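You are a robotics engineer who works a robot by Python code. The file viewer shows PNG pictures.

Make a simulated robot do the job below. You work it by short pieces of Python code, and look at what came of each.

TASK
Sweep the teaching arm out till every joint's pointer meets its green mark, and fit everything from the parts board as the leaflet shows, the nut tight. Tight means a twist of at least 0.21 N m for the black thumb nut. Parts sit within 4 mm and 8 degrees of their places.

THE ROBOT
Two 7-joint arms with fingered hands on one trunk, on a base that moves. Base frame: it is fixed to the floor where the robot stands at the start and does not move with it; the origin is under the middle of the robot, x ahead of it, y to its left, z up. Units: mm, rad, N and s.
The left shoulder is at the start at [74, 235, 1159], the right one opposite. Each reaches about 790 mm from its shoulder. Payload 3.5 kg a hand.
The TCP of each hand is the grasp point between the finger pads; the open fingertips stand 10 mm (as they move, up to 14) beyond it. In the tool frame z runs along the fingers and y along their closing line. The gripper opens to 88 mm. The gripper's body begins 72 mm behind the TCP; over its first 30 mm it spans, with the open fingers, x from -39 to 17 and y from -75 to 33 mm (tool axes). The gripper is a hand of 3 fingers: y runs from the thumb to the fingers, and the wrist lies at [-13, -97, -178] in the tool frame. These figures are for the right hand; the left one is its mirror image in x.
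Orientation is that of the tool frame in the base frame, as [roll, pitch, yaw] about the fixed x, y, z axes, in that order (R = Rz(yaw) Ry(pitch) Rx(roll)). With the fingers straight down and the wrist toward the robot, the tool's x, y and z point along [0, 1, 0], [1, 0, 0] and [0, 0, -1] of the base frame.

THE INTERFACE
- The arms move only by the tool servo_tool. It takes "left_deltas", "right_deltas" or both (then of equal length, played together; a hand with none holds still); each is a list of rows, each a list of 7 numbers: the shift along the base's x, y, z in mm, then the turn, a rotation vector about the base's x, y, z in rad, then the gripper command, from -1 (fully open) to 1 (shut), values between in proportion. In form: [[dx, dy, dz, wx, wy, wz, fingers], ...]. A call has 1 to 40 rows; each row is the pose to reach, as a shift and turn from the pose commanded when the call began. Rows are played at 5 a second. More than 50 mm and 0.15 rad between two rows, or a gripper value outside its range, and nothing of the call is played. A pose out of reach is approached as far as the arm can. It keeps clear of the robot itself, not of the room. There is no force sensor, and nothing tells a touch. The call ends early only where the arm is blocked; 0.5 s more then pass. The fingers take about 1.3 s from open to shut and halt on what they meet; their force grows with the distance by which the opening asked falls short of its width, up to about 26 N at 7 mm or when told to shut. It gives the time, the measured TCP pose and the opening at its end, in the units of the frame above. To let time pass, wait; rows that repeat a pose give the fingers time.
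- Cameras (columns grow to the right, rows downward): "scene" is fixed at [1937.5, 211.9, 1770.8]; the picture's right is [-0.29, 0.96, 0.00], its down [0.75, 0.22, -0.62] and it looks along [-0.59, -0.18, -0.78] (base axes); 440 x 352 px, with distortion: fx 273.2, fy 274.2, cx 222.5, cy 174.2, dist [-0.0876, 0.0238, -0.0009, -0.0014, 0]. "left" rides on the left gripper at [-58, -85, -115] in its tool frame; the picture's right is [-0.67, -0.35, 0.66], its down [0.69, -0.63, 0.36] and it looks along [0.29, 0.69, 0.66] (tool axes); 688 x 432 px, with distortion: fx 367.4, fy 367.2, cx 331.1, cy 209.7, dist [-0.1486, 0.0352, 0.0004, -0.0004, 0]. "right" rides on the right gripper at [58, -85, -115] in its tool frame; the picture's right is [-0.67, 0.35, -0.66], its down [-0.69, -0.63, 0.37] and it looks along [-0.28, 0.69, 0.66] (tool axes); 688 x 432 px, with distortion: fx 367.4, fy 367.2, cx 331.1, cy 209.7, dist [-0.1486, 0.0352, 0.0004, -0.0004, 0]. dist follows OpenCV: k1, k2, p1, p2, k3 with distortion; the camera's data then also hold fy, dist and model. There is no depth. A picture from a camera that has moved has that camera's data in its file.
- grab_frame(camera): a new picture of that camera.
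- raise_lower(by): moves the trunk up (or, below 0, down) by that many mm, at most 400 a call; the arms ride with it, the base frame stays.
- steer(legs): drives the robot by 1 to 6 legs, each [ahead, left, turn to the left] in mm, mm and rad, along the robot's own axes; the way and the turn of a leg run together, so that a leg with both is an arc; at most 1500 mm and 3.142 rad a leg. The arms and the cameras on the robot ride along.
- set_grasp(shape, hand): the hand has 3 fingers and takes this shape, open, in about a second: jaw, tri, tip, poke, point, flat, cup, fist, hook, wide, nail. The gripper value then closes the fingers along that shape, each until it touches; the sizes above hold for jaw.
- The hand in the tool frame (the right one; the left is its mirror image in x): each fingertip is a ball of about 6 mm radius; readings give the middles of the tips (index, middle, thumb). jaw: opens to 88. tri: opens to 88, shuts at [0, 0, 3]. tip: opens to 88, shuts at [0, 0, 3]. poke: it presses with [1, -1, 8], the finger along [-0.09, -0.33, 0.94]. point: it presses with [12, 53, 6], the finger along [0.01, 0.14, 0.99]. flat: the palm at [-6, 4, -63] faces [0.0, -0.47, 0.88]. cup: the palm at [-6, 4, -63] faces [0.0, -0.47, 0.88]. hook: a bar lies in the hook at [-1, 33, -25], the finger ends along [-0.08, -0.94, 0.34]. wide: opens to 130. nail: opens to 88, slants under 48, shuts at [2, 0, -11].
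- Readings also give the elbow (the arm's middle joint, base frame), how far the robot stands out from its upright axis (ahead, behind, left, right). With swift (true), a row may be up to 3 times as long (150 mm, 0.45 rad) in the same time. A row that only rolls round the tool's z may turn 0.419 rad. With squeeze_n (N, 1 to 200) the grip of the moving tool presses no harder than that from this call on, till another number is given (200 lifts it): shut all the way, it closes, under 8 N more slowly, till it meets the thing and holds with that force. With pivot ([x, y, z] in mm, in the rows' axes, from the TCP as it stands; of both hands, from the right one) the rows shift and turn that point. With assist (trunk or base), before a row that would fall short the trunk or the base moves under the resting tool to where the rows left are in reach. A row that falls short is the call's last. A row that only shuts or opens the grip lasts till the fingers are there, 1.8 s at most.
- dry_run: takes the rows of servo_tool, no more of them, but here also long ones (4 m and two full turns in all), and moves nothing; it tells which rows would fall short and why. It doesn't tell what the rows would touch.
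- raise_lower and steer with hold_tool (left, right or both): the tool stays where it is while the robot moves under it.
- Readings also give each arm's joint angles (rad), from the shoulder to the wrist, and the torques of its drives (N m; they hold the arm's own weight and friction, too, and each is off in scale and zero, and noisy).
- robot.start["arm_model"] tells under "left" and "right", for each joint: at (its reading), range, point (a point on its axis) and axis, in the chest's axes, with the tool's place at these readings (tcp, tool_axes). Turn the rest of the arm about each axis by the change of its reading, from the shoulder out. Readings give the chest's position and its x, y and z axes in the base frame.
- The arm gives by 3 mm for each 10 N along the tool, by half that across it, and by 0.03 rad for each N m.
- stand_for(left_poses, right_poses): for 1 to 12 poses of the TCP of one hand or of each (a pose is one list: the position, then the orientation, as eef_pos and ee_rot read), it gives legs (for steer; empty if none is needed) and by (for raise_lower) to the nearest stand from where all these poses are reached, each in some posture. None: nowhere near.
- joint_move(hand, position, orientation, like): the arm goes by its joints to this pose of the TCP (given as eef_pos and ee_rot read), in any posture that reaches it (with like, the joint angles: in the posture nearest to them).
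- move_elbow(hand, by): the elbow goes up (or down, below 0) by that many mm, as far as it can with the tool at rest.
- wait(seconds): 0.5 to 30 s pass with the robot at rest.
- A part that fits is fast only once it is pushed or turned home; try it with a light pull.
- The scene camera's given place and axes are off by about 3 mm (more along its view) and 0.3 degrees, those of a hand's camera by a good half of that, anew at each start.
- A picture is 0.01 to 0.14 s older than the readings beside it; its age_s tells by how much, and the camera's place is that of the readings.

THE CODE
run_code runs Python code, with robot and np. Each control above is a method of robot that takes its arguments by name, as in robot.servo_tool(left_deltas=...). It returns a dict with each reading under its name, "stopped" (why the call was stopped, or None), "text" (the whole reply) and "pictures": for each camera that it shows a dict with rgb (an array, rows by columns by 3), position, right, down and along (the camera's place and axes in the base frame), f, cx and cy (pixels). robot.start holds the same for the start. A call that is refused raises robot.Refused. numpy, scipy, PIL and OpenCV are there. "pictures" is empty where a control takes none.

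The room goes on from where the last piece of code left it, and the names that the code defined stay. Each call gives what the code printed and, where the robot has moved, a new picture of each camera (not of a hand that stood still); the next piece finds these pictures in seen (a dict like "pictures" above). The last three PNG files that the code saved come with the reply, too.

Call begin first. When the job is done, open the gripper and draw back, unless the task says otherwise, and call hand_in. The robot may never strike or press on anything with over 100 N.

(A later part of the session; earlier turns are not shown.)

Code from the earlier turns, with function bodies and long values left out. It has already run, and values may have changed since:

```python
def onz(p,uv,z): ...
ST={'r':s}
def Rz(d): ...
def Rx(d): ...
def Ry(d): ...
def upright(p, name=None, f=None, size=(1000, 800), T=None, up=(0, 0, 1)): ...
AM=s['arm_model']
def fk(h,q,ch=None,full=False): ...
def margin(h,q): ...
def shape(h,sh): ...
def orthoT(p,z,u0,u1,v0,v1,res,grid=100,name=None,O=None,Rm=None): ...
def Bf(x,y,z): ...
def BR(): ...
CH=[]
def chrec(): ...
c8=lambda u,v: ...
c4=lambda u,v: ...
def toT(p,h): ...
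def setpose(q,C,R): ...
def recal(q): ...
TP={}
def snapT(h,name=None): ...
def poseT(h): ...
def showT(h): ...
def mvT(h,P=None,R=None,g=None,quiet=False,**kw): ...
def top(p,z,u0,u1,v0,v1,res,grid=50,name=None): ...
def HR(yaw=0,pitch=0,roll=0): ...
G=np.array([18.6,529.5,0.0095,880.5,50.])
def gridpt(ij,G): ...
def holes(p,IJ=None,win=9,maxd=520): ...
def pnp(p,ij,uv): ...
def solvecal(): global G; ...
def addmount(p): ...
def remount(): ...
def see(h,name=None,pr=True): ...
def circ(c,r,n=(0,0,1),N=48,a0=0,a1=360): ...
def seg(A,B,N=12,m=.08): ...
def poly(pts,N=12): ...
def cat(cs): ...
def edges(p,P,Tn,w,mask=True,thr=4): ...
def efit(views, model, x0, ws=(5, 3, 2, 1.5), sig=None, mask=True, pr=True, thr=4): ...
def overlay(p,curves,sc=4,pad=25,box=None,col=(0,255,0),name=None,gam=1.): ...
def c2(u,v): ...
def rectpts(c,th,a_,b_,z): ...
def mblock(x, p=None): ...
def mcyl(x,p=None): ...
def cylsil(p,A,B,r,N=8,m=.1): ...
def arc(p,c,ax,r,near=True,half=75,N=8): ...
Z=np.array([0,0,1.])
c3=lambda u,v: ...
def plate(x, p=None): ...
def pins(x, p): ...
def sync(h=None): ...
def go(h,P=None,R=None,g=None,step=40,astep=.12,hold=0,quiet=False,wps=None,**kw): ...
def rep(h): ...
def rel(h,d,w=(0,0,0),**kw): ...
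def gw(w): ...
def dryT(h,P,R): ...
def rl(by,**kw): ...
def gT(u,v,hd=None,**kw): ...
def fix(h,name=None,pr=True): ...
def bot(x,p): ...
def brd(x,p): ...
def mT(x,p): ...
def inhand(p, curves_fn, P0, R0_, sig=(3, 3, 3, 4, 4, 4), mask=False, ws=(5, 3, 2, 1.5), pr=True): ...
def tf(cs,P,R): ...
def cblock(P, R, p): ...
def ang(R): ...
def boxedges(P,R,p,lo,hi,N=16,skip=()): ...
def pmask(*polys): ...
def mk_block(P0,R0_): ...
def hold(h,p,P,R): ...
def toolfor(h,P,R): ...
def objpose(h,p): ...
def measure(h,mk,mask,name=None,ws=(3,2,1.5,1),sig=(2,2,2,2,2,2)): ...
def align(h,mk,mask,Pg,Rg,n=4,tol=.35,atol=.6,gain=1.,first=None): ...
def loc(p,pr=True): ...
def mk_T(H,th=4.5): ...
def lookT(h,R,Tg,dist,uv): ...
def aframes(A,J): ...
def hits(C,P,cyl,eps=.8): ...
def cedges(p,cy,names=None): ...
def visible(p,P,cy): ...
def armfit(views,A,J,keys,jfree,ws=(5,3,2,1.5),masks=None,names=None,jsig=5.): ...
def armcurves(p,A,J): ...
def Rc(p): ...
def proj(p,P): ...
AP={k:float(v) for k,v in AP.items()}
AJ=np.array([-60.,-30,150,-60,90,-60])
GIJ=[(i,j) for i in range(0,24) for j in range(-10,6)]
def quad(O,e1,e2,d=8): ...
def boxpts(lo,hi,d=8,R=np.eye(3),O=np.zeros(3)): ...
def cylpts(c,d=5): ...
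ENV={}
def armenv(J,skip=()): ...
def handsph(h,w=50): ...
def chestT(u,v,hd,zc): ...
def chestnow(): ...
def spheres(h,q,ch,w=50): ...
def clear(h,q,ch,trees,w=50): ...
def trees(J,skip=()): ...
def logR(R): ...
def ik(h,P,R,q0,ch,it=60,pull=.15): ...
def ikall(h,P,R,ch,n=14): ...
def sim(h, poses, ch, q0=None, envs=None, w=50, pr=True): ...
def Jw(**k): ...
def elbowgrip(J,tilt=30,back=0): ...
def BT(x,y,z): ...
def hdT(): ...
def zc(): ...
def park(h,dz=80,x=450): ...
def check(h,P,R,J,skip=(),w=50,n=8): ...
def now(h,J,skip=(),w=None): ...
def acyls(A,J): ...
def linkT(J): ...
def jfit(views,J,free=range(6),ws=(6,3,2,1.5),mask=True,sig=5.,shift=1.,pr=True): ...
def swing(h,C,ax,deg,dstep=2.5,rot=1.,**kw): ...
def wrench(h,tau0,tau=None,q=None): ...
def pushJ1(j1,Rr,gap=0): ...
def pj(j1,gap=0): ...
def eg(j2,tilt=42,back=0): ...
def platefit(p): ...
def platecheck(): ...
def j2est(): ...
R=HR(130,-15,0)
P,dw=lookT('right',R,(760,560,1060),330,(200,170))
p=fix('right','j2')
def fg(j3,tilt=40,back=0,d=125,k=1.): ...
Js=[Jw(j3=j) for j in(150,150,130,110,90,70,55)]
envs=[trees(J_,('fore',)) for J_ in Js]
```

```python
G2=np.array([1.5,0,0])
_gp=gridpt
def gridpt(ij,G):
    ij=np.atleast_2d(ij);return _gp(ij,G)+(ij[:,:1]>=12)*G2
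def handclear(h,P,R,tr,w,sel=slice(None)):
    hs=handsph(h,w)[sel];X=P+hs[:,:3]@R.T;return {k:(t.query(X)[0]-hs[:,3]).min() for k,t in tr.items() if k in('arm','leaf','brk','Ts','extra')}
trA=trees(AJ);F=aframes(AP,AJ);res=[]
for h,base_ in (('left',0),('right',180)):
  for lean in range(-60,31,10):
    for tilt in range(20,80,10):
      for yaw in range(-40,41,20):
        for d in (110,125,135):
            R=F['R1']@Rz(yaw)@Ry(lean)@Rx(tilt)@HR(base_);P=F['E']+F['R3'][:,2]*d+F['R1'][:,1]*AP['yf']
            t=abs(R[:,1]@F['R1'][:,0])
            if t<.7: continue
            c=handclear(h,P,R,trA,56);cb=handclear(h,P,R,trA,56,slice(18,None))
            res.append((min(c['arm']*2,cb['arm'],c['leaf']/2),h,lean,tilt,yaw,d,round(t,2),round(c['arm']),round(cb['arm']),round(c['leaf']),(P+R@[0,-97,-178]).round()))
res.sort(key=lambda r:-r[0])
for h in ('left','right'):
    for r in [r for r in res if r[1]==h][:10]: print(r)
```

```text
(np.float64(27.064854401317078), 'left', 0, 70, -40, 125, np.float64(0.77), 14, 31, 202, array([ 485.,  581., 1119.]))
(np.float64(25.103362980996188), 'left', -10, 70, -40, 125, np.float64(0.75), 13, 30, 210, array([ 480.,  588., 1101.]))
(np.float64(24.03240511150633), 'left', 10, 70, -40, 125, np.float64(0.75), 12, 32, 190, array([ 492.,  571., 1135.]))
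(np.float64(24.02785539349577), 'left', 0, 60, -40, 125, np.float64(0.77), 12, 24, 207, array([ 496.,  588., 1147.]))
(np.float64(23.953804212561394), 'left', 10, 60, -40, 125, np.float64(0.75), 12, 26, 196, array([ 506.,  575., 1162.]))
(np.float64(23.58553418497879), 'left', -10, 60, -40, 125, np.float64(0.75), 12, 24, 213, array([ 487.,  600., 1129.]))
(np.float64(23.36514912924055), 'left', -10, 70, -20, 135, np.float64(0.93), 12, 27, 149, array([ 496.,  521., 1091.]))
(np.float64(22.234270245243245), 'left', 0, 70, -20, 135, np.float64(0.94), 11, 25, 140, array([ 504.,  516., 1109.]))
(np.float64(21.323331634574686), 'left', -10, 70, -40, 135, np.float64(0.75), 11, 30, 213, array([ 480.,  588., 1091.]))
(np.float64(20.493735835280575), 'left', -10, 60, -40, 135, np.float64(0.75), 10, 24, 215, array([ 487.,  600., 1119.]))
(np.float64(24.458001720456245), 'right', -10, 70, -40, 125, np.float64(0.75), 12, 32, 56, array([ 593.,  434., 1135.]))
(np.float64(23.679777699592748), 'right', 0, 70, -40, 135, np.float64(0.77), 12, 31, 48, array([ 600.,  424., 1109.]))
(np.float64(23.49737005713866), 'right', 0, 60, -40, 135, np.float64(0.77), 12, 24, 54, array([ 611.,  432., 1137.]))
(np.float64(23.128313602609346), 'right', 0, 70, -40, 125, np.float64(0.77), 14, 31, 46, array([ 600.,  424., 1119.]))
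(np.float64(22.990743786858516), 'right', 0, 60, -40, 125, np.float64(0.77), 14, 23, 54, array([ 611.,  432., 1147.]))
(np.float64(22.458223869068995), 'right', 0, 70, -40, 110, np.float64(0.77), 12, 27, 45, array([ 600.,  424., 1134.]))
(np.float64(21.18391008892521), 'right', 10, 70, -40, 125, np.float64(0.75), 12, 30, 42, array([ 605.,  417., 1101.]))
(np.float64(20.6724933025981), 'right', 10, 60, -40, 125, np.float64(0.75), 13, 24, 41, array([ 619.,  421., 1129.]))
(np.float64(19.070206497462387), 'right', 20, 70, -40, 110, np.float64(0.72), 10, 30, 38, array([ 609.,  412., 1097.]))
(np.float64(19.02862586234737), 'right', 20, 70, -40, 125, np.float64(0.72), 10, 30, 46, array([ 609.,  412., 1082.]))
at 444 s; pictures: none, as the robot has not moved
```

```python
def fgp(j3,Rr,back=0,d=125):
    F=aframes(AP,Jw(j3=j3));R=F['R1']@Rr
    return F['E']+F['R3'][:,2]*d+F['R1'][:,1]*AP['yf']-R[:,2]*back,R
def sA(j3,back=0,tilt=55,yaw=-35): 
    return fgp(j3,Rz(yaw*(j3-90)/60)@Ry((150-j3)*.55)@Rx(tilt)@HR(180),back,128)
def sB(j3,back=0,tilt=80): return fgp(j3,Ry(55+(110-j3)*.6)@Rx(tilt)@HR(0),back,125)
JA=[Jw(j3=j) for j in(150,150,135,120,105)];JB=[Jw(j3=j) for j in(110,110,90,70,55)]
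eA=[trees(J_,('fore',)) for J_ in JA];eB=[trees(J_,('fore',)) for J_ in JB]
for st in [(796,-312,150,1300),(640,-312,150,1300),(720,-255,180,1330),(580,-255,180,1330)]:
    print(st)
    for tilt in (45,55): sim('right',[sA(150,60,tilt)]+[sA(J_[2],0,tilt) for J_ in JA[1:]],chestT(*st),envs=eA,w=34)
    print('  B');sim('right',[sB(110,60)]+[sB(J_[2]) for J_ in JB[1:]],chestT(*st),envs=eB,w=34)
```

```text
(796, -312, 150, 1300)
FAIL@1 m 0.02 [ 1.06  1.05 -0.93  0.6   0.85 -1.05  0.42] [ 1.13  0.84 -1.42  0.05  1.35 -0.64  0.05] {'fing': (5, 'arm', 1), 'hand': (10, 'arm', 0), 'fore': (3, 'leaf', 1), 'upper': (113, 'leaf', 0)}
FAIL@1 m 0.30 [ 1.03  0.99 -0.95  0.62  0.65 -1.11  0.53] [ 1.07  0.95 -1.28  0.34  0.79 -0.8   0.47] {'fing': (11, 'arm', 1), 'hand': (16, 'arm', 1), 'fore': (-5, 'leaf', 1), 'upper': (108, 'leaf', 0)}
FAIL@1 m 0.02 [ 0.91  0.81 -0.17  0.61  0.11 -1.13  0.26] [ 1.12  0.81 -1.16  0.05  0.73 -0.67  0.28] {'fing': (14, 'arm', 1), 'hand': (16, 'arm', 1), 'fore': (-8, 'leaf', 1), 'upper': (101, 'leaf', 0)}
FAIL@1 m 0.02 [0.9  0.76 0.01 0.61 2.5  1.11 2.73] [1.1  0.78 0.42 0.05 2.08 0.65 2.98] {'fing': (10, 'arm', 1), 'hand': (14, 'arm', 1), 'fore': (2, 'leaf', 0), 'upper': (103, 'leaf', 0)}
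FAIL@1 m 0.02 [ 1.3   1.03 -1.84  0.62 -2.51  0.95 -2.91] [ 1.11  0.8  -1.94  0.05 -1.91  0.63 -2.98] {'fing': (-7, 'arm', 1), 'hand': (28, 'arm', 1), 'fore': (-26, 'leaf', 1), 'upper': (114, 'leaf', 1)}
  B
no ik
(640, -312, 150, 1300)
ok m 0.73 [ 0.63  1.52 -0.84  1.12  0.98 -0.96  0.54] [ 0.54  1.37 -0.75  0.77  0.32  0.06  0.56] {'fing': (6, 'arm', 4), 'hand': (-6, 'arm', 4), 'fore': (9, 'leaf', 4), 'upper': (102, 'leaf', 4)}
ok m 0.02 [0.49 0.84 0.55 1.11 2.76 1.29 2.24] [1.14 0.75 2.09 0.77 2.84 1.   0.54] {'fing': (6, 'arm', 4), 'hand': (-6, 'arm', 4), 'fore': (-33, 'leaf', 2), 'upper': (77, 'leaf', 0)}
ok m 0.83 [ 0.66  1.49 -0.95  1.18  0.77 -1.06  0.73] [ 0.46  1.33 -0.64  0.86 -0.68 -0.21  1.52] {'fing': (6, 'arm', 4), 'hand': (12, 'arm', 4), 'fore': (-10, 'leaf', 4), 'upper': (97, 'leaf', 4)}
FAIL@2 m 0.02 [0.4  0.87 0.35 1.16 2.69 1.23 2.44] [0.48 0.72 0.71 0.96 2.84 0.72 2.2 ] {'fing': (11, 'arm', 2), 'hand': (15, 'arm', 1), 'fore': (-45, 'leaf', 2), 'upper': (77, 'leaf', 0)}
FAIL@2 m 0.02 [ 1.07  1.54 -1.6   1.19 -2.81  0.95 -2.74] [ 0.97  1.46 -1.65  0.97 -2.84  0.57 -2.26] {'fing': (-4, 'arm', 2), 'hand': (15, 'arm', 1), 'fore': (11, 'leaf', 2), 'upper': (131, 'leaf', 1)}
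  B
FAIL@1 m 0.20 [ 0.83  1.23 -0.97  0.98  1.03 -1.6  -1.72] [ 1.05  0.96 -1.05  0.24  0.9  -1.15 -2.15] {'fing': (11, 'arm', 1), 'hand': (17, 'arm', 1), 'fore': (5, 'leaf', 0), 'upper': (99, 'leaf', 0)}
FAIL@1 m 0.30 [ 0.61  0.93 -0.12  0.96  2.56  1.72  0.07] [0.84 0.85 0.08 0.48 2.47 1.31 0.1 ] {'fing': (9, 'arm', 1), 'hand': (21, 'arm', 1), 'fore': (-19, 'leaf', 0), 'upper': (79, 'leaf', 0)}
FAIL@1 m 0.13 [ 1.15  1.29 -1.62  0.98 -2.67  1.42  0.71] [ 1.11  0.94 -1.68  0.17 -2.26  1.06  0.4 ] {'fing': (12, 'arm', 1), 'hand': (17, 'arm', 1), 'fore': (3, 'leaf', 1), 'upper': (109, 'leaf', 1)}
(720, -255, 180, 1330)
ok m 0.16 [-0.86  1.13  0.72  1.54  0.77 -1.26  0.68] [-0.9   1.18  0.51  1.28 -0.43 -0.29  1.45] {'fing': (6, 'arm', 4), 'hand': (-6, 'arm', 4), 'fore': (26, 'arm', 4), 'upper': (92, 'leaf', 0)}
ok m 0.05 [-0.25  2.12 -1.11  1.56  0.67 -0.57  1.77] [-0.49  1.89 -0.97  1.3  -0.46 -0.9   2.95] {'fing': (6, 'arm', 4), 'hand': (-6, 'arm', 4), 'fore': (26, 'arm', 4), 'upper': (193, 'leaf', 4)}
FAIL@2 m 0.02 [-0.26  0.71  1.11  1.56  2.76  1.47  2.3 ] [0.1  0.57 1.52 1.4  2.84 1.06 1.78] {'fing': (9, 'arm', 2), 'hand': (-2, 'arm', 1), 'fore': (-48, 'leaf', 2), 'upper': (41, 'leaf', 0)}
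FAIL@1 m 0.02 [ 0.    2.1  -1.31  1.57 -2.75  0.6  -1.75] [-0.46  1.95 -0.96  1.37 -2.84  0.51 -1.56] {'fing': (11, 'arm', 1), 'hand': (-2, 'arm', 1), 'fore': (34, 'arm', 1), 'upper': (209, 'leaf', 1)}
ok m 0.12 [-0.84  1.19  0.56  1.56  0.63 -1.35  0.85] [-0.45  1.85 -0.93  1.35 -0.21 -1.03  2.64] {'fing': (6, 'arm', 4), 'hand': (13, 'arm', 4), 'fore': (30, 'leaf', 0), 'upper': (91, 'leaf', 0)}
ok m 0.36 [-0.18  2.04 -1.08  1.6   0.76 -0.9   1.7 ] [-0.44  1.85 -0.95  1.35 -0.21 -1.03  2.64] {'fing': (6, 'arm', 4), 'hand': (13, 'arm', 4), 'fore': (37, 'leaf', 3), 'upper': (183, 'leaf', 4)}
FAIL@1 m 0.02 [-0.4   2.05 -0.89  1.59 -2.83  0.88 -1.88] [-0.47  1.89 -0.87  1.4  -2.84  0.78 -1.83] {'fing': (6, 'arm', 1), 'hand': (15, 'arm', 1), 'fore': (41, 'leaf', 0), 'upper': (195, 'leaf', 1)}
  B
ok m 0.34 [ 0.12  1.83 -1.04  1.46 -2.52  1.37  1.17] [-0.01  2.03 -0.94  1.3  -2.17  0.79  1.55] {'fing': (7, 'arm', 1), 'hand': (10, 'arm', 1), 'fore': (25, 'leaf', 0), 'upper': (144, 'leaf', 1)}
ok m 0.19 [-0.32  1.    0.5   1.43  2.54  2.01  0.13] [-0.04  0.99  0.91  1.3   2.67  1.64  0.21] {'fing': (7, 'arm', 1), 'hand': (10, 'arm', 1), 'fore': (-18, 'leaf', 0), 'upper': (27, 'leaf', 1)}
(580, -255, 180, 1330)
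ok m 0.06 [-1.    0.81  0.99  1.57  0.77 -1.04  0.28] [-1.04  0.92  0.76  1.22  0.3   0.12  0.33] {'fing': (6, 'arm', 4), 'hand': (-6, 'arm', 4), 'fore': (15, 'leaf', 3), 'upper': (112, 'leaf', 4)}
ok m 0.26 [-0.62  2.12 -1.27  1.59  2.6   0.59 -0.54] [-0.67  1.82 -1.22  1.23  1.96  1.24 -0.4 ] {'fing': (6, 'arm', 4), 'hand': (-6, 'arm', 4), 'fore': (26, 'arm', 4), 'upper': (179, 'leaf', 4)}
FAIL@2 m 0.02 [ 0.16  2.12 -1.88  1.58 -0.17 -0.53  2.58] [-0.83  1.88 -1.02  1.35 -0.38 -0.79  2.98] {'fing': (11, 'arm', 1), 'hand': (-2, 'arm', 1), 'fore': (34, 'arm', 1), 'upper': (196, 'leaf', 2)}
FAIL@4 m 0.02 [-0.02  2.08 -1.67  1.65  0.19 -0.78  2.31] [-1.13  1.74 -0.52  1.29 -0.39 -1.21  2.98] {'fing': (5, 'arm', 4), 'hand': (15, 'arm', 1), 'fore': (37, 'leaf', 3), 'upper': (181, 'leaf', 4)}
ok m 0.07 [-1.01  0.82  0.86  1.63  0.49 -1.08  0.47] [-0.89  0.77  0.87  1.3  -0.73 -0.04  1.1 ] {'fing': (6, 'arm', 4), 'hand': (13, 'arm', 4), 'fore': (-19, 'leaf', 4), 'upper': (100, 'leaf', 4)}
  B
ok m 0.36 [-0.4   2.04 -1.05  1.64 -2.45  0.85  1.73] [ 0.09  2.21 -1.52  1.48 -2.45  0.32  2.26] {'fing': (7, 'arm', 1), 'hand': (10, 'arm', 1), 'fore': (25, 'leaf', 0), 'upper': (194, 'leaf', 1)}
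ok m 0.10 [-0.63  0.76  0.86  1.63  2.62  1.8   0.05] [-0.23  0.82  1.32  1.48  2.76  1.61 -0.09] {'fing': (7, 'arm', 1), 'hand': (10, 'arm', 1), 'fore': (-26, 'leaf', 1), 'upper': (34, 'leaf', 4)}
ok m 0.09 [-0.96  1.08  0.61  1.61  0.89 -1.67 -1.58] [-0.88  1.08  0.99  1.46  0.94 -1.34 -1.74] {'fing': (7, 'arm', 1), 'hand': (10, 'arm', 1), 'fore': (12, 'leaf', 0), 'upper': (91, 'leaf', 4)}
at 444 s; pictures: none, as the robot has not moved
```

```python
def sL(j3,back=0,tilt=65,yaw=-40,k=.9,d=125): return fgp(j3,Ry((150-j3)*k)@Rz(yaw*(.5+.5*(j3-60)/90))@Rx(tilt)@HR(0),back,d)
Js=[Jw(j3=j) for j in(150,150,130,110,90,70,55)];envs=[trees(J_,('fore',)) for J_ in Js]
for st in [(-305,400,-35,1080),(-305,410,-50,1100),(-285,430,-65,1120),(-245,450,-90,1150)]:
    for yaw in (-40,-50):
        print(st,yaw);sim('left',[sL(150,60,yaw=yaw)]+[sL(J_[2],yaw=yaw) for J_ in Js[1:]],chestT(*st),envs=envs,w=34)
```

```text
(-305, 400, -35, 1080) -40
FAIL@3 m 0.37 [ 1.39  1.48 -0.95  1.    1.13 -0.77 -0.38] [ 1.69  1.17 -0.44  0.4   1.03 -1.66 -0.77] {'fing': (3, 'arm', 3), 'hand': (36, 'arm', 1), 'fore': (102, 'arm', 1), 'upper': (133, 'decoy', 1)}
FAIL@3 m 0.02 [ 1.47  1.5  -1.09  1.01 -2.37  0.73  2.41] [ 1.9   1.09 -1.47  0.05 -2.1   1.43  1.39] {'fing': (-4, 'arm', 3), 'hand': (28, 'arm', 3), 'fore': (100, 'arm', 3), 'upper': (136, 'decoy', 1)}
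FAIL@3 m 0.02 [1.26 0.79 0.67 1.   2.84 1.21 1.35] [1.63 0.99 0.37 0.46 2.46 1.71 1.18] {'fing': (2, 'arm', 3), 'hand': (33, 'arm', 3), 'fore': (31, 'decoy', 0), 'upper': (27, 'decoy', 0)}
(-305, 400, -35, 1080) -50
FAIL@3 m 0.30 [ 1.33  1.56 -0.94  1.01  1.46 -0.61 -0.79] [ 1.61  1.24 -0.44  0.51  1.26 -1.69 -0.81] {'fing': (-3, 'arm', 3), 'hand': (38, 'arm', 3), 'fore': (97, 'arm', 3), 'upper': (132, 'decoy', 1)}
FAIL@3 m 0.31 [ 1.35  1.57 -0.98  1.01 -1.98  0.6   2.05] [ 1.86  1.3  -1.4   0.4  -2.07  1.47  1.43] {'fing': (-5, 'arm', 3), 'hand': (31, 'arm', 3), 'fore': (99, 'arm', 3), 'upper': (134, 'decoy', 1)}
FAIL@3 m 0.02 [1.34 0.74 0.96 1.01 2.84 1.34 0.91] [1.65 1.01 0.48 0.43 2.49 1.73 1.05] {'fing': (1, 'arm', 3), 'hand': (36, 'arm', 3), 'fore': (35, 'decoy', 0), 'upper': (31, 'decoy', 0)}
(-305, 410, -50, 1100) -40
FAIL@4 m 0.37 [ 0.9   1.91 -0.96  1.15  1.18 -0.51 -0.17] [ 1.55  1.43 -0.18  0.4   0.92 -2.08 -0.77] {'fing': (-6, 'arm', 4), 'hand': (28, 'arm', 4), 'fore': (71, 'arm', 4), 'upper': (157, 'arm', 4)}
FAIL@4 m 0.29 [ 0.86  1.91 -0.92  1.15 -2.22  0.51  2.71] [ 1.87  1.55 -1.58  0.41 -2.39  1.87  1.28] {'fing': (-7, 'arm', 4), 'hand': (13, 'arm', 4), 'fore': (67, 'arm', 4), 'upper': (160, 'board', 0)}
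FAIL@1 m 0.02 [-0.52  2.36 -0.32  1.05  0.09 -0.04  1.49] [-1.13  2.37  0.01  0.49  0.82  0.28  0.88] {'fing': (-5, 'arm', 1), 'hand': (5, 'arm', 1), 'fore': (99, 'arm', 1), 'upper': (166, 'table', 0)}
FAIL@4 m 0.02 [0.97 0.92 1.03 1.16 2.83 1.31 1.18] [1.49 1.32 0.18 0.44 2.38 2.1  0.89] {'fing': (2, 'arm', 4), 'hand': (29, 'arm', 4), 'fore': (11, 'decoy', 0), 'upper': (7, 'decoy', 0)}
(-305, 410, -50, 1100) -50
FAIL@4 m 0.25 [ 0.78  1.99 -0.98  1.14  1.79 -0.24 -0.86] [ 1.56  1.45 -0.13  0.39  0.98 -2.1  -0.84] {'fing': (-5, 'arm', 4), 'hand': (31, 'arm', 4), 'fore': (71, 'arm', 4), 'upper': (158, 'table', 1)}
FAIL@4 m 0.26 [ 0.67  2.   -0.88  1.13 -1.44  0.23  2.16] [ 1.82  1.57 -1.34  0.4  -2.52  1.97  1.14] {'fing': (-6, 'arm', 4), 'hand': (18, 'arm', 4), 'fore': (69, 'arm', 4), 'upper': (159, 'table', 0)}
FAIL@1 m 0.02 [-0.15  2.15 -0.39  1.08  0.1   0.09  1.01] [-1.13  2.32  0.01  0.45  1.06  0.53  0.49] {'fing': (-6, 'arm', 1), 'hand': (3, 'arm', 1), 'fore': (108, 'arm', 1), 'upper': (161, 'table', 0)}
FAIL@1 m 0.02 [-0.23  2.19 -0.39  1.07 -2.4  -0.11 -2.6 ] [-1.13  2.33 -0.02  0.45 -1.78 -0.54 -2.39] {'fing': (-6, 'arm', 1), 'hand': (3, 'arm', 1), 'fore': (108, 'arm', 1), 'upper': (162, 'table', 0)}
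(-285, 430, -65, 1120) -40
FAIL@4 m 0.09 [-0.5   1.31  1.06  1.3   0.97 -0.94 -0.47] [ 1.58  1.7  -0.76  0.12  1.32 -1.85 -0.9 ] {'fing': (14, 'arm', 1), 'hand': (36, 'arm', 1), 'fore': (83, 'arm', 4), 'upper': (138, 'table', 0)}
FAIL@4 m 0.08 [ 0.48  2.28 -1.35  1.33 -0.04 -0.19  1.49] [-1.08  2.12  0.18  0.17 -1.2   1.68  1.21] {'fing': (9, 'arm', 4), 'hand': (31, 'arm', 4), 'fore': (72, 'arm', 4), 'upper': (160, 'arm', 4)}
FAIL@4 m 0.25 [-0.61  1.34  1.06  1.3  -2.61  0.88  2.27] [-0.75  2.09  0.03  0.31 -1.36  1.64  1.29] {'fing': (8, 'arm', 4), 'hand': (30, 'arm', 4), 'fore': (74, 'arm', 4), 'upper': (156, 'table', 0)}
FAIL@4 m 0.08 [-0.18  2.37 -1.11  1.31  2.24  0.35 -0.65] [-1.08  2.12  0.18  0.17 -1.2   1.68  1.21] {'fing': (9, 'arm', 4), 'hand': (31, 'arm', 4), 'fore': (72, 'arm', 4), 'upper': (160, 'arm', 4)}
FAIL@4 m 0.02 [ 0.89  2.26 -1.54  1.33 -2.7   0.22 -2.55] [-1.02  2.16 -0.35  0.18 -2.84 -1.67 -0.95] {'fing': (8, 'arm', 4), 'hand': (32, 'arm', 4), 'fore': (74, 'arm', 4), 'upper': (161, 'arm', 4)}
FAIL@4 m 0.02 [0.73 0.98 1.46 1.33 2.77 1.43 0.95] [1.52 1.66 0.04 0.12 2.54 1.86 1.01] {'fing': (14, 'arm', 1), 'hand': (36, 'arm', 1), 'fore': (-1, 'decoy', 0), 'upper': (-5, 'decoy', 0)}
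(-285, 430, -65, 1120) -50
FAIL@4 m 0.08 [-0.61  1.27  1.15  1.28  1.27 -0.8  -0.83] [ 1.6   1.72 -0.62  0.11  1.28 -1.89 -0.98] {'fing': (10, 'arm', 4), 'hand': (38, 'arm', 4), 'fore': (82, 'arm', 4), 'upper': (142, 'table', 0)}
FAIL@4 m 0.02 [ 1.21  2.31 -1.78  1.3  -2.59 -0.02 -2.74] [-0.88  2.13 -0.35  0.2  -2.84 -1.69 -1.02] {'fing': (7, 'arm', 4), 'hand': (33, 'arm', 4), 'fore': (72, 'arm', 4), 'upper': (161, 'arm', 4)}
FAIL@4 m 0.21 [ 1.25  2.31 -1.79  1.3  -0.31  0.02  1.22] [-0.75  2.08  0.01  0.24 -1.25  1.7   1.15] {'fing': (7, 'arm', 4), 'hand': (32, 'arm', 4), 'fore': (72, 'arm', 4), 'upper': (162, 'board', 2)}
(-245, 450, -90, 1150) -40
FAIL@4 m 0.02 [-1.08  0.76  1.39  1.43 -2.53  0.77  2.23] [-1.13  1.25  1.65  0.73 -2.84  2.02  1.19] {'fing': (11, 'arm', 4), 'hand': (36, 'arm', 1), 'fore': (54, 'arm', 4), 'upper': (125, 'arm', 4)}
FAIL@5 m 0.02 [-1.08  0.76  1.39  1.43  1.01 -0.77 -0.51] [-1.13  1.66  2.47  0.05  0.82 -2.02 -0.96] {'fing': (14, 'arm', 1), 'hand': (36, 'arm', 1), 'fore': (58, 'arm', 4), 'upper': (126, 'arm', 4)}
(-245, 450, -90, 1150) -50
FAIL@5 m 0.02 [-0.87  2.04 -1.62  1.38 -0.34 -1.37 -2.71] [-1.13  1.64 -2.47  0.07 -0.32 -2.2  -0.95] {'fing': (13, 'arm', 1), 'hand': (22, 'arm', 5), 'fore': (37, 'arm', 5), 'upper': (96, 'leaf', 1)}
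FAIL@5 m 0.02 [-1.13  0.72  1.4   1.38  1.42 -0.63 -1.  ] [-1.13  1.6   2.55  0.13  0.71 -2.23 -0.88] {'fing': (-5, 'arm', 5), 'hand': (22, 'arm', 5), 'fore': (52, 'arm', 5), 'upper': (128, 'arm', 4)}
at 444 s; pictures: none, as the robot has not moved
```

```python
def sL(j3,back=0,d=132,fx=.55):
    F=aframes(AP,Jw(j3=j3));s_=np.clip((150-j3)/90,0,1)
    f=F['R1']@np.array([fx,.78,np.interp(s_,[0,.5,1],[-.25,0,-.15])]);f/=np.linalg.norm(f)
    t=-F['R3'][:,0]*-1;t=t if t@(F['R1'][:,0]-Z)>0 else -t
    y=t-(t@f)*f;y/=np.linalg.norm(y);R=np.stack([np.cross(y,f),y,f],1)
    return F['E']+F['R3'][:,2]*d+F['R1'][:,1]*AP['yf']-f*back,R
for st in [(-290,400,-15,1060),(-300,400,-25,1080),(-305,400,-35,1100)]:
    for fx in (.55,.7):
        print(st,fx);sim('left',[sL(150,60,fx=fx)]+[sL(J_[2],fx=fx) for J_ in Js[1:]],chestT(*st),envs=envs,w=34)
```

```text
(-290, 400, -15, 1060) 0.55
FAIL@1 m 0.11 [ 1.63  0.84 -0.95  0.78  0.39 -0.77  0.07] [ 1.85  0.63 -2.44  0.15  1.57 -0.2  -0.03] {'fing': (6, 'arm', 1), 'hand': (34, 'arm', 1), 'fore': (92, 'decoy', 1), 'upper': (103, 'decoy', 1)}
FAIL@1 m 0.02 [ 2.    0.87 -2.01  0.79 -2.77  0.61 -2.82] [ 1.87  0.64 -2.51  0.19 -1.74  0.19 -2.98] {'fing': (7, 'arm', 1), 'hand': (37, 'arm', 1), 'fore': (97, 'decoy', 1), 'upper': (109, 'decoy', 1)}
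(-290, 400, -15, 1060) 0.7
FAIL@1 m 0.16 [ 1.57  0.94 -0.96  0.91  0.39 -0.65  0.06] [ 1.76  0.71 -1.44  0.2   0.93 -0.14 -0.39] {'fing': (10, 'arm', 1), 'hand': (31, 'arm', 1), 'fore': (88, 'Ts', 1), 'upper': (112, 'decoy', 1)}
(-300, 400, -25, 1080) 0.55
FAIL@6 m 0.22 [ 1.43  1.12 -0.94  0.96  0.4  -0.8   0.2 ] [ 2.02  0.88 -0.92  0.25  1.1  -1.86 -1.79] {'fing': (-15, 'arm', 6), 'hand': (-21, 'arm', 6), 'fore': (36, 'arm', 5), 'upper': (111, 'decoy', 1)}
(-300, 400, -25, 1080) 0.7
ok m 0.45 [ 1.36  1.2  -0.92  1.05  0.36 -0.66  0.19] [ 1.93  1.04 -0.99  0.58  1.32 -1.93 -1.73] {'fing': (-16, 'arm', 6), 'hand': (-21, 'arm', 6), 'fore': (30, 'arm', 5), 'upper': (126, 'decoy', 1)}
(-305, 400, -35, 1100) 0.55
ok m 0.62 [ 1.21  1.4  -0.95  1.1   0.39 -0.79  0.37] [ 1.79  1.28 -1.    0.69  1.38 -2.04 -1.56] {'fing': (-11, 'arm', 6), 'hand': (-19, 'arm', 6), 'fore': (34, 'arm', 5), 'upper': (134, 'decoy', 1)}
(-305, 400, -35, 1100) 0.7
ok m 0.67 [ 1.14  1.47 -0.94  1.17  0.29 -0.64  0.44] [ 1.73  1.39 -0.99  0.87  1.45 -1.99 -1.61] {'fing': (-16, 'arm', 6), 'hand': (-21, 'arm', 6), 'fore': (30, 'arm', 5), 'upper': (146, 'decoy', 1)}
at 444 s; pictures: none, as the robot has not moved
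```

```python
def frame_fy(f,t):
    f=np.array(f,float);f/=np.linalg.norm(f);y=t-(t@f)*f;y/=np.linalg.norm(y);return np.stack([np.cross(y,f),y,f],1)
def s1(j3,back=0,d=128):
    F=aframes(AP,Jw(j3=j3));s_=(150-j3)/30
    t=F['R1']@Ry(150-j3)@np.array([1.,0,0]);R=frame_fy(F['R1']@np.array([.68-.08*s_,.75,-.25-.1*s_]),t)
    return F['E']+F['R3'][:,2]*d+F['R1'][:,1]*AP['yf']-R[:,2]*back,R
def s2(j3,back=0,gap=0,w=80):
    F=aframes(AP,Jw(j3=j3));n=F['R1']@Ry(150-j3)@np.array([1.,0,0]);s_=(120-j3)/60
    R=frame_fy(F['R1']@np.array([.42+.1*s_,.87,.05-.15*s_]),F['R1']@Ry(48+42*s_)@np.array([1.,0,0]))
    C=F['W']-F['R1'][:,1]*14+n*(22.5+6+gap);return C-R@np.array([2,w/2+6,3])-R[:,2]*back,R
J1s=[Jw(j3=j) for j in(150,150,135,115)];J2s=[Jw(j3=j) for j in(120,120,105,90,75,57)]
e1=[trees(J_,('fore',)) for J_ in J1s];e2=[trees(J_,('wr-','wrpin')) for J_ in J2s]
for st in [(-300,410,-22,1090),(-310,410,-30,1120)]:
    print(st);r_=sim('left',[s1(150,60)]+[s1(J_[2]) for J_ in J1s[1:]],chestT(*st),envs=e1,w=34);print([q[3].round(2) for q in r_[0][1]])
    r_=sim('left',[s2(120,60,8)]+[s2(J_[2]) for J_ in J2s[1:]],chestT(*st),envs=e2,w=80);print([q[3].round(2) for q in r_[0][1]])
```

```text
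(-300, 410, -22, 1090)
FAIL@1 m 0.16 [ 1.42  1.06 -0.95  0.94  0.32 -0.62  0.17] [ 1.62  0.81 -1.32  0.2   0.68 -0.1  -0.23] {'fing': (13, 'arm', 1), 'hand': (32, 'arm', 1), 'fore': (93, 'Ts', 1), 'upper': (123, 'decoy', 1)}
[np.float64(0.94), np.float64(0.2)]
ok m 0.65 [ 1.49  0.9  -0.92  1.04  0.81 -1.64 -0.61] [ 1.95  0.93 -1.04  0.69  1.43 -2.21 -1.29] {'fing': (-4, 'arm', 5), 'hand': (20, 'arm', 1), 'fore': (62, 'leaf', 0), 'upper': (135, 'decoy', 0)}
ok m 0.14 [ 1.88  0.98 -1.77  1.05 -2.72  1.39  1.96] [ 2.18  0.96 -1.76  0.69 -2.55  1.95  0.57] {'fing': (-4, 'arm', 5), 'hand': (20, 'arm', 1), 'fore': (62, 'leaf', 0), 'upper': (173, 'table', 1)}
[np.float64(1.04), np.float64(0.86), np.float64(1.02), np.float64(1.06), np.float64(0.99), np.float64(0.69)]
(-310, 410, -30, 1120)
FAIL@1 m 0.17 [ 1.24  1.22 -0.95  0.97  0.22 -0.58  0.34] [ 1.42  0.93 -0.93  0.21  0.42 -0.06 -0.29] {'fing': (14, 'arm', 1), 'hand': (31, 'arm', 1), 'fore': (94, 'Ts', 1), 'upper': (131, 'decoy', 1)}
[np.float64(0.97), np.float64(0.21)]
ok m 0.64 [ 1.34  1.09 -0.97  1.11  0.85 -1.58 -0.54] [ 1.77  1.17 -1.06  0.89  1.51 -2.22 -1.19] {'fing': (-4, 'arm', 5), 'hand': (20, 'arm', 1), 'fore': (62, 'leaf', 0), 'upper': (158, 'decoy', 0)}
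ok m 0.26 [ 1.12  0.81 -0.25  1.1   2.54  1.65  1.28] [ 1.57  1.   -0.4   0.88  2.38  2.41  0.01] {'fing': (-4, 'arm', 5), 'hand': (20, 'arm', 1), 'fore': (62, 'leaf', 0), 'upper': (87, 'table', 0)}
ok m 0.08 [ 1.73  1.16 -1.74  1.12 -2.78  1.37  2.02] [ 2.08  1.21 -1.76  0.9  -2.6   1.94  0.66] {'fing': (-4, 'arm', 5), 'hand': (20, 'arm', 1), 'fore': (62, 'leaf', 0), 'upper': (199, 'table', 1)}
[np.float64(1.11), np.float64(0.93), np.float64(1.1), np.float64(1.16), np.float64(1.11), np.float64(0.89)]
at 444 s; pictures: none, as the robot has not moved
```

```python
import inspect, time
names=[k for k,v in globals().items() if callable(v) and not k.startswith('_') and getattr(v,'__module__',None) in (None,'__main__','builtins') ]
print(names)
print(AP, AJ, BT, zc(), hdT())
```

```text
['big', 'Kof', 'Rc', 'ray', 'proj', 'onz', 'tri', 'a', 'b', 'ortho', 'upd', 'pose', 'rv', 'Rz', 'Rx', 'Ry', 'eul', 'mkrows', 'show', 'dry', 'mv', 'campose', 'snap', 'upright', 'T', 'rod', 'chest', 'fk', 'ik', 'margin', 'iks', 'jm', 'base', 'goto', 'Ti', 'rect', 'shape', 'lookpose', 'leaf', 'rl', 'orthoT', 'Bf', 'BR', 'chrec', 'gT', 'c8', 'c4', 'toT', 'setpose', 'recal', 'snapT', 'poseT', 'showT', 'mvT', 'dryT', 'top', 'HR', 'gridpt', 'holes', 'pnp', 'solvecal', 'loc', 'see', 'addmount', 'remount', 'circ', 'seg', 'poly', 'cat', 'edges', 'efit', 'overlay', 'c2', 'rectpts', 'mblock', 'mcyl', 'cylsil', 'arc', 'c3', 'plate', 'pins', 'sync', 'go', 'rep', 'rel', 'gw', 'fix', 'bot', 'brd', 'mT', 'inhand', 'tf', 'cblock', 'ang', 'boxedges', 'pmask', 'mk_block', 'f', 'hold', 'toolfor', 'objpose', 'measure', 'align', 'mk_T', 'mkS', 'mkL', 'lookT', 'aframes', 'acyls', 'hits', 'cedges', 'visible', 'armfit', 'armcurves', 'quad', 'boxpts', 'cylpts', 'armenv', 'handsph', 'chestT', 'chestnow', 'spheres',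 'clear', 'trees', 'logR', 'ikall', 'sim', 'Jw', 'elbowgrip', 'BT', 'hdT', 'zc', 'park', 'check', 'now', 'linkT', 'jfit', 'swing', 'wrench', 'pushJ1', 'pj', 'eg', 'platefit', 'platecheck', 'j2est', 'fg', 'handclear', 'fgp', 'sA', 'sB', 'sL', 'frame_fy', 's1', 's2']
{'u': 764.7778935962277, 'v': 559.4669990457979, 'rb': 39.60769432874562, 'rf': 54.516745817270305, 'hf': 7.5, 'hs': 49.25948809334098, 'ht': 70.52129141641917, 'h': 126.3, 'r2': 31.216301849647152, 'w2': 40.66725678394915, 'L1': 190.02237352633546, 'ru': 15.0, 'yu': -21.481505191307726, 'r3': 26.554274660631805, 'w3': 40.0, 'L2': 170.28504889274365, 'rfo': 13.5, 'yf': 20.159690155033278, 'r4': 22.496470446749782, 'w4': 33.93661552180709, 'y5': -19.429636380216273, 'd5': 40.99776004614043, 'r5': 15.74078453473575, 'e5': 60.46292174814964, 'd6': 88.88571283075716, 'r6': 17.99395444814373, 'w6': 20.59165183679469, 'dfl': 37.911779717333616, 'rfl': 20.616511394226073, 'pinl': 7.909888394508546, 'tail': 78.17133397359339} [  0.  30. 150. -60.  90. -60.] <function BT at 0x7fe33ee33b00> 1301.0 149.8165743610268
at 444 s; pictures: none, as the robot has not moved
```

```python
from PIL import Image
import os,glob
print(os.getcwd(), sorted(glob.glob('*.png'),key=os.path.getmtime)[-25:])
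print(list(TP.keys()))
r=robot.grab_frame(camera='scene');im=r['pictures']['scene']['rgb']
Image.fromarray(im).resize((1320,1056),Image.LANCZOS).save('sc.png')
r=robot.grab_frame(camera='right');im=r['pictures']['right']['rgb']
Image.fromarray(im).resize((1376,864),Image.LANCZOS).save('rt.png')
print({k:(v.min(0).round(),v.max(0).round()) for k,v in ENV.items()})
print(CH)
print(AM['left']['range'],AM['right']['range'])
```

```text
/workdir/runs/start0 ['c.png', 'b.png', 'a.png']
['cl0', 'cl1', 'cl2', 'cl3', 'cl4', 'cl5', 'cl6', 'cr0', 'cr1', 'cr2', 'cr3', 'cr4', 'cr5', 'cr6', 'b0', 'b1', 'b2', 'b3', 'b4', 'p0', 'p1', 'p2', 'p3', 'g1', 'g2', 'g3', 't0', 't1', 't2', 'o_r4', 'o_r5', 'o_r6', 'o_r7', 'o_l11', 'e0', 'e1', 'j1', 'j2']
{'leaf': (array([389., 180., 884.]), array([ 810.,  375., 1147.])), 'brk': (array([876., 150., 880.]), array([1120.,  465., 1088.])), 'table': (array([  0.,   0., 881.]), array([1200.,  800.,  881.])), 'Ts': (array([413., 526., 892.]), array([512., 715., 955.])), 'decoy': (array([262., 245., 880.]), array([320., 505., 945.])), 'board': (array([ 20.,  40., 880.]), array([240., 440., 896.]))}
[(np.float64(1375.1), np.float64(-30.327410566349183), np.float64(0.0007000000571666793)), (np.float64(1300.4), np.float64(-21.054027968502133), np.float64(0.020901521853994784)), (np.float64(1222.9), np.float64(-6.927617751036463), np.float64(0.06855368328452217)), (np.float64(1145.9), np.float64(16.203589414581916), np.float64(0.14490659067344397)), (np.float64(1094.8), np.float64(35.04389884933962), np.float64(0.20830312058858447)), (np.float64(1038.8), np.float64(58.1870236816974), np.float64(0.2881719181140329)), (np.float64(976.6), np.float64(85.97158975197878), np.float64(0.38159368861122356)), (np.float64(916.3), np.float64(112.83285929254937), np.float64(0.48216676545691034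))]
[[-1.15  2.97]
 [-0.4   2.57]
 [-2.57  2.57]
 [ 0.03  2.51]
 [-2.86  2.86]
 [-2.86  2.86]
 [-3.    3.  ]] [[-1.15  2.97]
 [-0.4   2.57]
 [-2.57  2.57]
 [ 0.03  2.51]
 [-2.86  2.86]
 [-2.86  2.86]
 [-3.    3.  ]]
at 447 s; pictures: sc.png, rt.png
```

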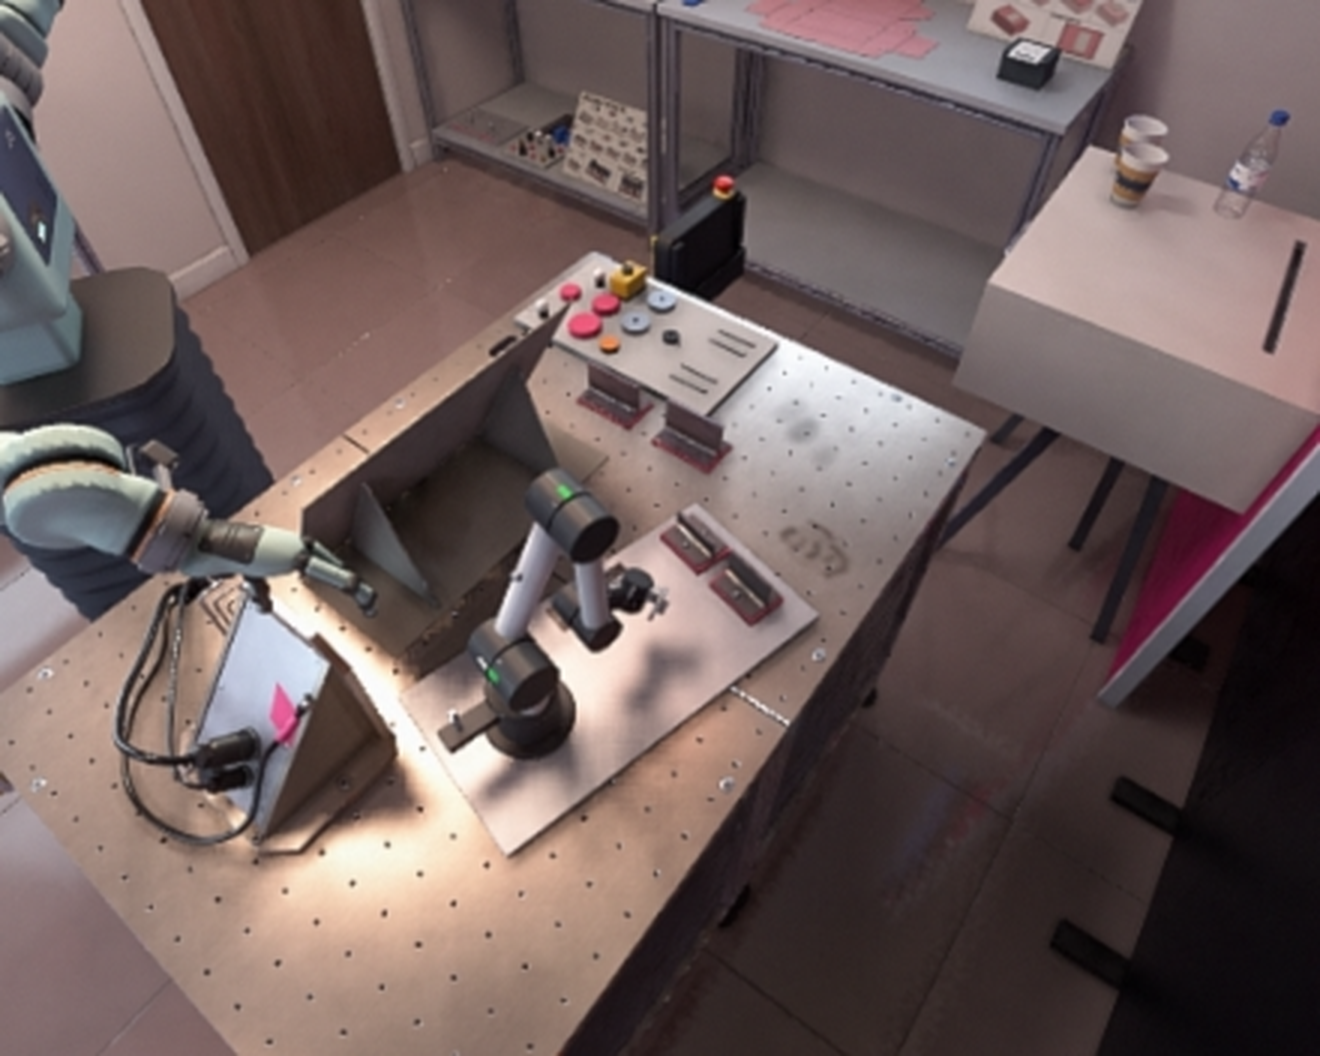

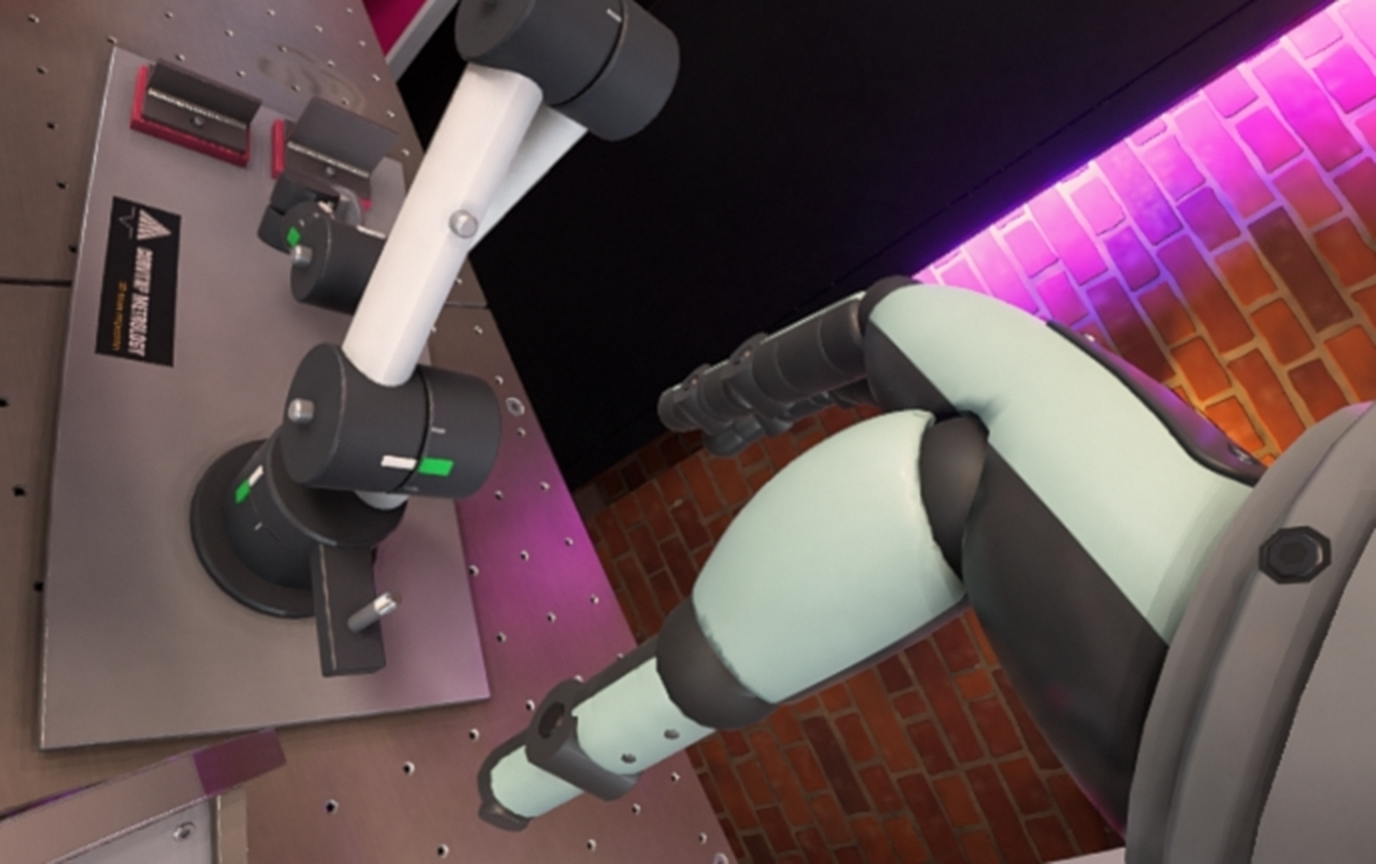

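```python
np.set_printoptions(precision=2,suppress=True,linewidth=200)
J3s=[150,135,120,105,90,75,60]
EN={j:trees(Jw(j3=j),skip=('fo','fore')) for j in J3s}
print(list(acyls(AP,AJ).keys()))
def detail(h,poses,ch,q0,envs,w=30):
    q=q0
    for (P,R),e in zip(poses,envs):
        q,er=ik(h,np.array(P,float),R,q,ch)
        print(P.round(),R[:,2],'e%.4f m%.2f'%(er,margin(h,q)),q,clear(h,q,ch,e,w))
ch=chestT(720,-255,180,1330)
poses=[sA(j) for j in J3s]
res=sim('right',poses,ch,None,[EN[j] for j in J3s],w=30)
for ok,qs,w_ in res:
    if ok: detail('right',poses,ch,qs[0],[EN[j] for j in J3s]);print()
```

```text
['flange0', 'base', 'tur', 'sh+', 'sh-', 'shpin', 'upper', 'el+', 'el-', 'elpin', 'fore', 'wr+', 'wr-', 'wrpin', 'r5a', 'r5b', 'w6+', 'w6-', 'fl', 'tailpin']
FAIL@5 m 0.02 [-1.08  1.74 -0.06  1.36  0.66 -0.86  1.51] [-1.02  1.57 -0.01  1.14 -0.94 -0.99  2.98] {'fing': (1, 'arm', 5), 'hand': (-20, 'arm', 5), 'fore': (7, 'arm', 5), 'upper': (152, 'leaf', 5)}
FAIL@1 m 0.02 [-0.38  0.73  0.96  1.4   2.75  1.16  2.59] [-0.4   0.7   0.95  1.41  2.84  0.9   2.69] {'fing': (11, 'arm', 0), 'hand': (15, 'arm', 0), 'fore': (-48, 'leaf', 0), 'upper': (46, 'leaf', 0)}
at 447 s; pictures: none, as the robot has not moved
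```

```python
r=robot.dry_run(right_deltas=[[0,0,30,0,0,0,-1]]);print({k:v for k,v in r.items() if k!='pictures'})
print(ST['r']['text'])
for k,v in AM['right'].items(): print(k,np.array(v))
```

```text
{'stopped': None, 'text': 'every row is in reach\nright fingertips at the last pose, as now bent (base frame): [[1644.0, -136.0, 1226.0], [1656.0, -129.0, 1226.0], [1672.0, -228.0, 1210.0]]', 'every row is in reach': '', 'right fingertips at the last pose, as now bent (base frame)': [[1644.0, -136.0, 1226.0], [1656.0, -129.0, 1226.0], [1672.0, -228.0, 1210.0]]}
time: 443.9
left_eef_pos: [830.0, -687.9, 1384.2]
left_ee_rot: [3.14, 0.0, -2.447]
left_grip_width: 81.2
left_shape: jaw
left_fingertips: [[-5.6, 49.8, 2.2], [9.0, 50.5, 2.6], [-0.1, -50.1, 0.7]]
left_joint angles: [1.861, 1.396, -1.155, 1.852, 2.171, -1.841, 1.487]
left_joint torques: [10.45, 2.3, 4.66, -2.03, -0.09, 0.07, -0.05]
left_elbow: [830.8, -1033.4, 1454.1]
right_eef_pos: [1660.0, -177.3, 1190.9]
right_ee_rot: [2.962, 0.001, -2.89]
right_grip_width: 87.1
right_shape: jaw
right_fingertips: [[5.1, 46.3, 3.1], [-9.1, 49.9, 2.5], [-0.2, -50.7, 0.9]]
right_joint angles: [2.009, 2.265, -2.138, 1.454, 1.955, -0.801, 0.147]
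right_joint torques: [2.27, -6.29, 8.51, -0.99, 0.07, 0.24, 0.13]
right_elbow: [1734.6, -581.6, 1364.3]
right joints allow a turn about the tool's z of: [2.269, -0.698]
trunk travel left (down, up): [-374.0, 80.0]
robot x, y, heading: [1304.6, -883.6, 2.257]
stands out: [518.0, 263.0, 526.0, 765.0]
chest position: [1320.6, -901.3, 1301.0]
chest axes: [[-0.6378, 0.77, -0.0192], [-0.7701, -0.6379, 0.001], [-0.0115, 0.0155, 0.9998]]
at [ 1.53  1.41 -0.96  2.05 -2.33  1.7  -2.63]
range [[-1.15  2.97]
 [-0.4   2.57]
 [-2.57  2.57]
 [ 0.03  2.51]
 [-2.86  2.86]
 [-2.86  2.86]
 [-3.    3.  ]]
point [[  36.5 -173.     0.8]
 [  56.3 -234.8   19.2]
 [  96.4 -312.5   41.7]
 [ 211.9 -479.2  106. ]
 [ 276.1 -417.1  141. ]
 [ 367.1 -252.4  190. ]
 [ 406.2 -252.4  151.3]]
axis [[-0.   -0.96  0.3 ]
 [-0.04 -0.3  -0.95]
 [ 0.44 -0.86  0.25]
 [-0.48  0.    0.88]
 [ 0.47  0.85  0.25]
 [ 0.06  0.75 -0.65]
 [ 0.71  0.   -0.7 ]]
slides [False False False False False False False]
tcp [ 488.6 -239.7   28. ]
tool_axes [[-0.    1.   -0.  ]
 [ 0.99  0.    0.14]
 [ 0.14 -0.   -0.99]]
at 449 s; pictures: scene
```

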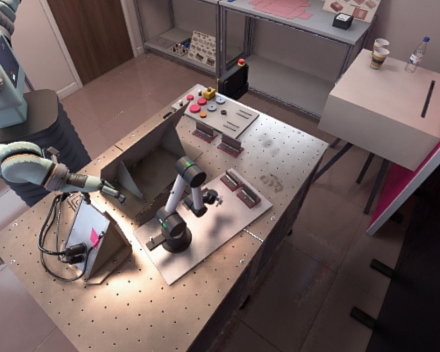

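```python
from scipy.optimize import least_squares
from scipy.spatial import cKDTree
def envpair(J,skip=(),extra=None):
    pts=np.vstack([v for k,v in ENV.items() if k not in('table',)]+([] if extra is None else [extra]))
    return cKDTree(pts),cKDTree(armenv(J,skip))
ENVT=cKDTree(np.vstack([v for k,v in ENV.items() if k!='table']))
def allsph(h,q,ch,w,hs=None):
    P,R,pts,_=fk(h,q,ch,True);hs=handsph(h,w) if hs is None else hs
    t=np.linspace(0,1,8)[:,None];t2=np.linspace(0,1,10)[:,None]
    X=np.vstack([P+hs[:,:3]@R.T,pts[3]+(pts[5]-pts[3])*t2,pts[1]+(pts[3]-pts[1])*t]);rr=np.r_[hs[:,3],58-8*t2[:,0],np.full(8,62)]
    return P,R,X,rr
def clr2(X,rr,ta):
    d1=ENVT.query(X)[0]-rr
    ins=(X[:,0]>-10)&(X[:,0]<1210)&(X[:,1]>0)&(X[:,1]<800);d1=np.minimum(d1,np.where(ins,X[:,2]-892-rr,999))
    return d1,ta.query(X)[0]-rr
def optq(h,ch,task,ta,q0,w=30,want=(10,25,60),wq=0.,qref=None,nfev=40):
    m=AM[h];lo=m['range'][:,0]+.12;hi=m['range'][:,1]-.12;lo[3]=.45;hs=handsph(h,w);n=len(hs)
    W=np.r_[np.full(18,want[0]),np.full(n-18,want[1]),np.full(18,want[2])]
    def f(q):
        P,R,X,rr=allsph(h,q,ch,w,hs);d1,d2=clr2(X,rr,ta)
        W1=W.copy();W1[n-3:]=want[2]
        return np.r_[task(P,R),.15*np.maximum(0,W1-d1),.25*np.maximum(0,np.minimum(W,30)-d2),wq*(q-(q0 if qref is None else qref))]
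    s=least_squares(f,np.clip(q0,lo+1e-3,hi-1e-3),bounds=(lo,hi),max_nfev=nfev,diff_step=1e-4,x_scale=.1)
    P,R,X,rr=allsph(h,s.x,ch,w,hs);d1,d2=clr2(X,rr,ta)
    return dict(q=s.x,P=P,R=R,c=s.cost,t=np.abs(task(P,R)).max(),env=(round(d1[:n].min()),round(d1[n:].min())),arm=(round(d2[:18].min()),round(d2[18:].min())))
def tubetask(j3,sgn,dr=(112,134),tol=35):
    F=aframes(AP,Jw(j3=j3));ax=F['R3'][:,2];yp=F['R1'][:,1];tn=F['R1']@Ry(150-j3)@np.array([1.,0,0]);C=F['E']+yp*AP['yf']
    def task(P,R):
        d=(P-C)@ax;e=P-C-ax*np.clip(d,*dr);y=R[:,1]*sgn
        return np.r_[e*2,200*max(0,abs(y@ax)-.14),200*max(0,np.cos(np.radians(tol))-y@tn),200*max(0,abs(R[:,2]@ax)-.72)]
    return task
def vfront(hd): 
    a_=np.radians(hd);return -(25+min(295,230*abs(np.sin(a_))+200*abs(np.cos(a_))))-(30 if abs(np.sin(a_))<.1 else 0)
t0=time.time()
TA={j:cKDTree(armenv(Jw(j3=j),('fore',))) for j in J3s}
out=[]
for sgn in(1,-1):
  for st in[(500,-255,180,1370),(620,-255,180,1330),(720,-255,180,1330),(820,-255,180,1330)]:
    ch=chestT(*st);best=[]
    P,R=sA(150) if sgn<0 else fgp(150,Rz(-10)@Rx(55)@HR(0),0,128)
    for q0 in [[1.9,2.2,-2.1,1.,2,-.8,.1],[0,1.2,0,1.,.5,-.8,1.5],[1.,1.5,-1,1.,-1.,1,-1],[1.,1.5,-1,1.,2.,-1,1],[1.,1.5,-1,1.,0,-1,-1]]:
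        q,e=ik('right',P,R,q0,ch,it=25)
        best.append(optq('right',ch,tubetask(150,sgn),TA[150],q,nfev=15))
    o=min(best,key=lambda o:o['c']);out.append((sgn,st,o));print(sgn,st,'c%.0f t%.1f'%(o['c'],o['t']),o['env'],o['arm'],o['q'],o['R'][:,2],o['R'][:,1],round(time.time()-t0))
```

```text
1 (500, -255, 180, 1370) c0 t0.0 (129, 59) (13, 24) [-0.19  1.52 -1.35  0.71 -1.81  1.16  0.12] [ 0.42  0.78 -0.47] [ 0.83 -0.53 -0.14] 2
1 (620, -255, 180, 1330) c0 t0.1 (131, 58) (10, 23) [ 0.1   1.63 -1.33  0.82  1.97 -1.47 -2.3 ] [ 0.4   0.76 -0.51] [ 0.84 -0.53 -0.14] 3
1 (720, -255, 180, 1330) c4 t0.2 (124, 52) (7, 15) [ 0.36  1.55 -1.34  0.71 -2.21  1.64 -0.2 ] [ 0.31  0.76 -0.57] [ 0.87 -0.47 -0.14] 4
1 (820, -255, 180, 1330) c29 t0.8 (106, 42) (-2, 4) [ 0.65  1.43 -1.53  0.59 -2.23  1.62 -0.33] [ 0.16  0.77 -0.61] [ 0.94 -0.31 -0.14] 5
-1 (500, -255, 180, 1370) c4 t0.1 (64, 52) (7, 17) [-0.42  1.7  -1.51  1.2  -0.08 -0.64  2.49] [ 0.68  0.52 -0.51] [-0.66  0.73 -0.14] 6
-1 (620, -255, 180, 1330) c3 t0.2 (62, 51) (8, 18) [ 0.36  1.91 -1.99  1.4   0.34 -0.65  1.93] [ 0.69  0.53 -0.49] [-0.66  0.73 -0.14] 8
-1 (720, -255, 180, 1330) c4 t0.1 (61, 51) (8, 18) [ 1.05  1.86 -2.43  1.36  0.67 -0.74  1.53] [ 0.68  0.54 -0.5 ] [-0.67  0.73 -0.14] 9
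-1 (820, -255, 180, 1330) c5 t0.1 (64, 49) (8, 16) [ 0.62  1.75 -1.68  1.21 -2.62  0.92 -2.47] [ 0.68  0.52 -0.52] [-0.66  0.73 -0.14] 11
at 449 s; pictures: none, as the robot has not moved
```

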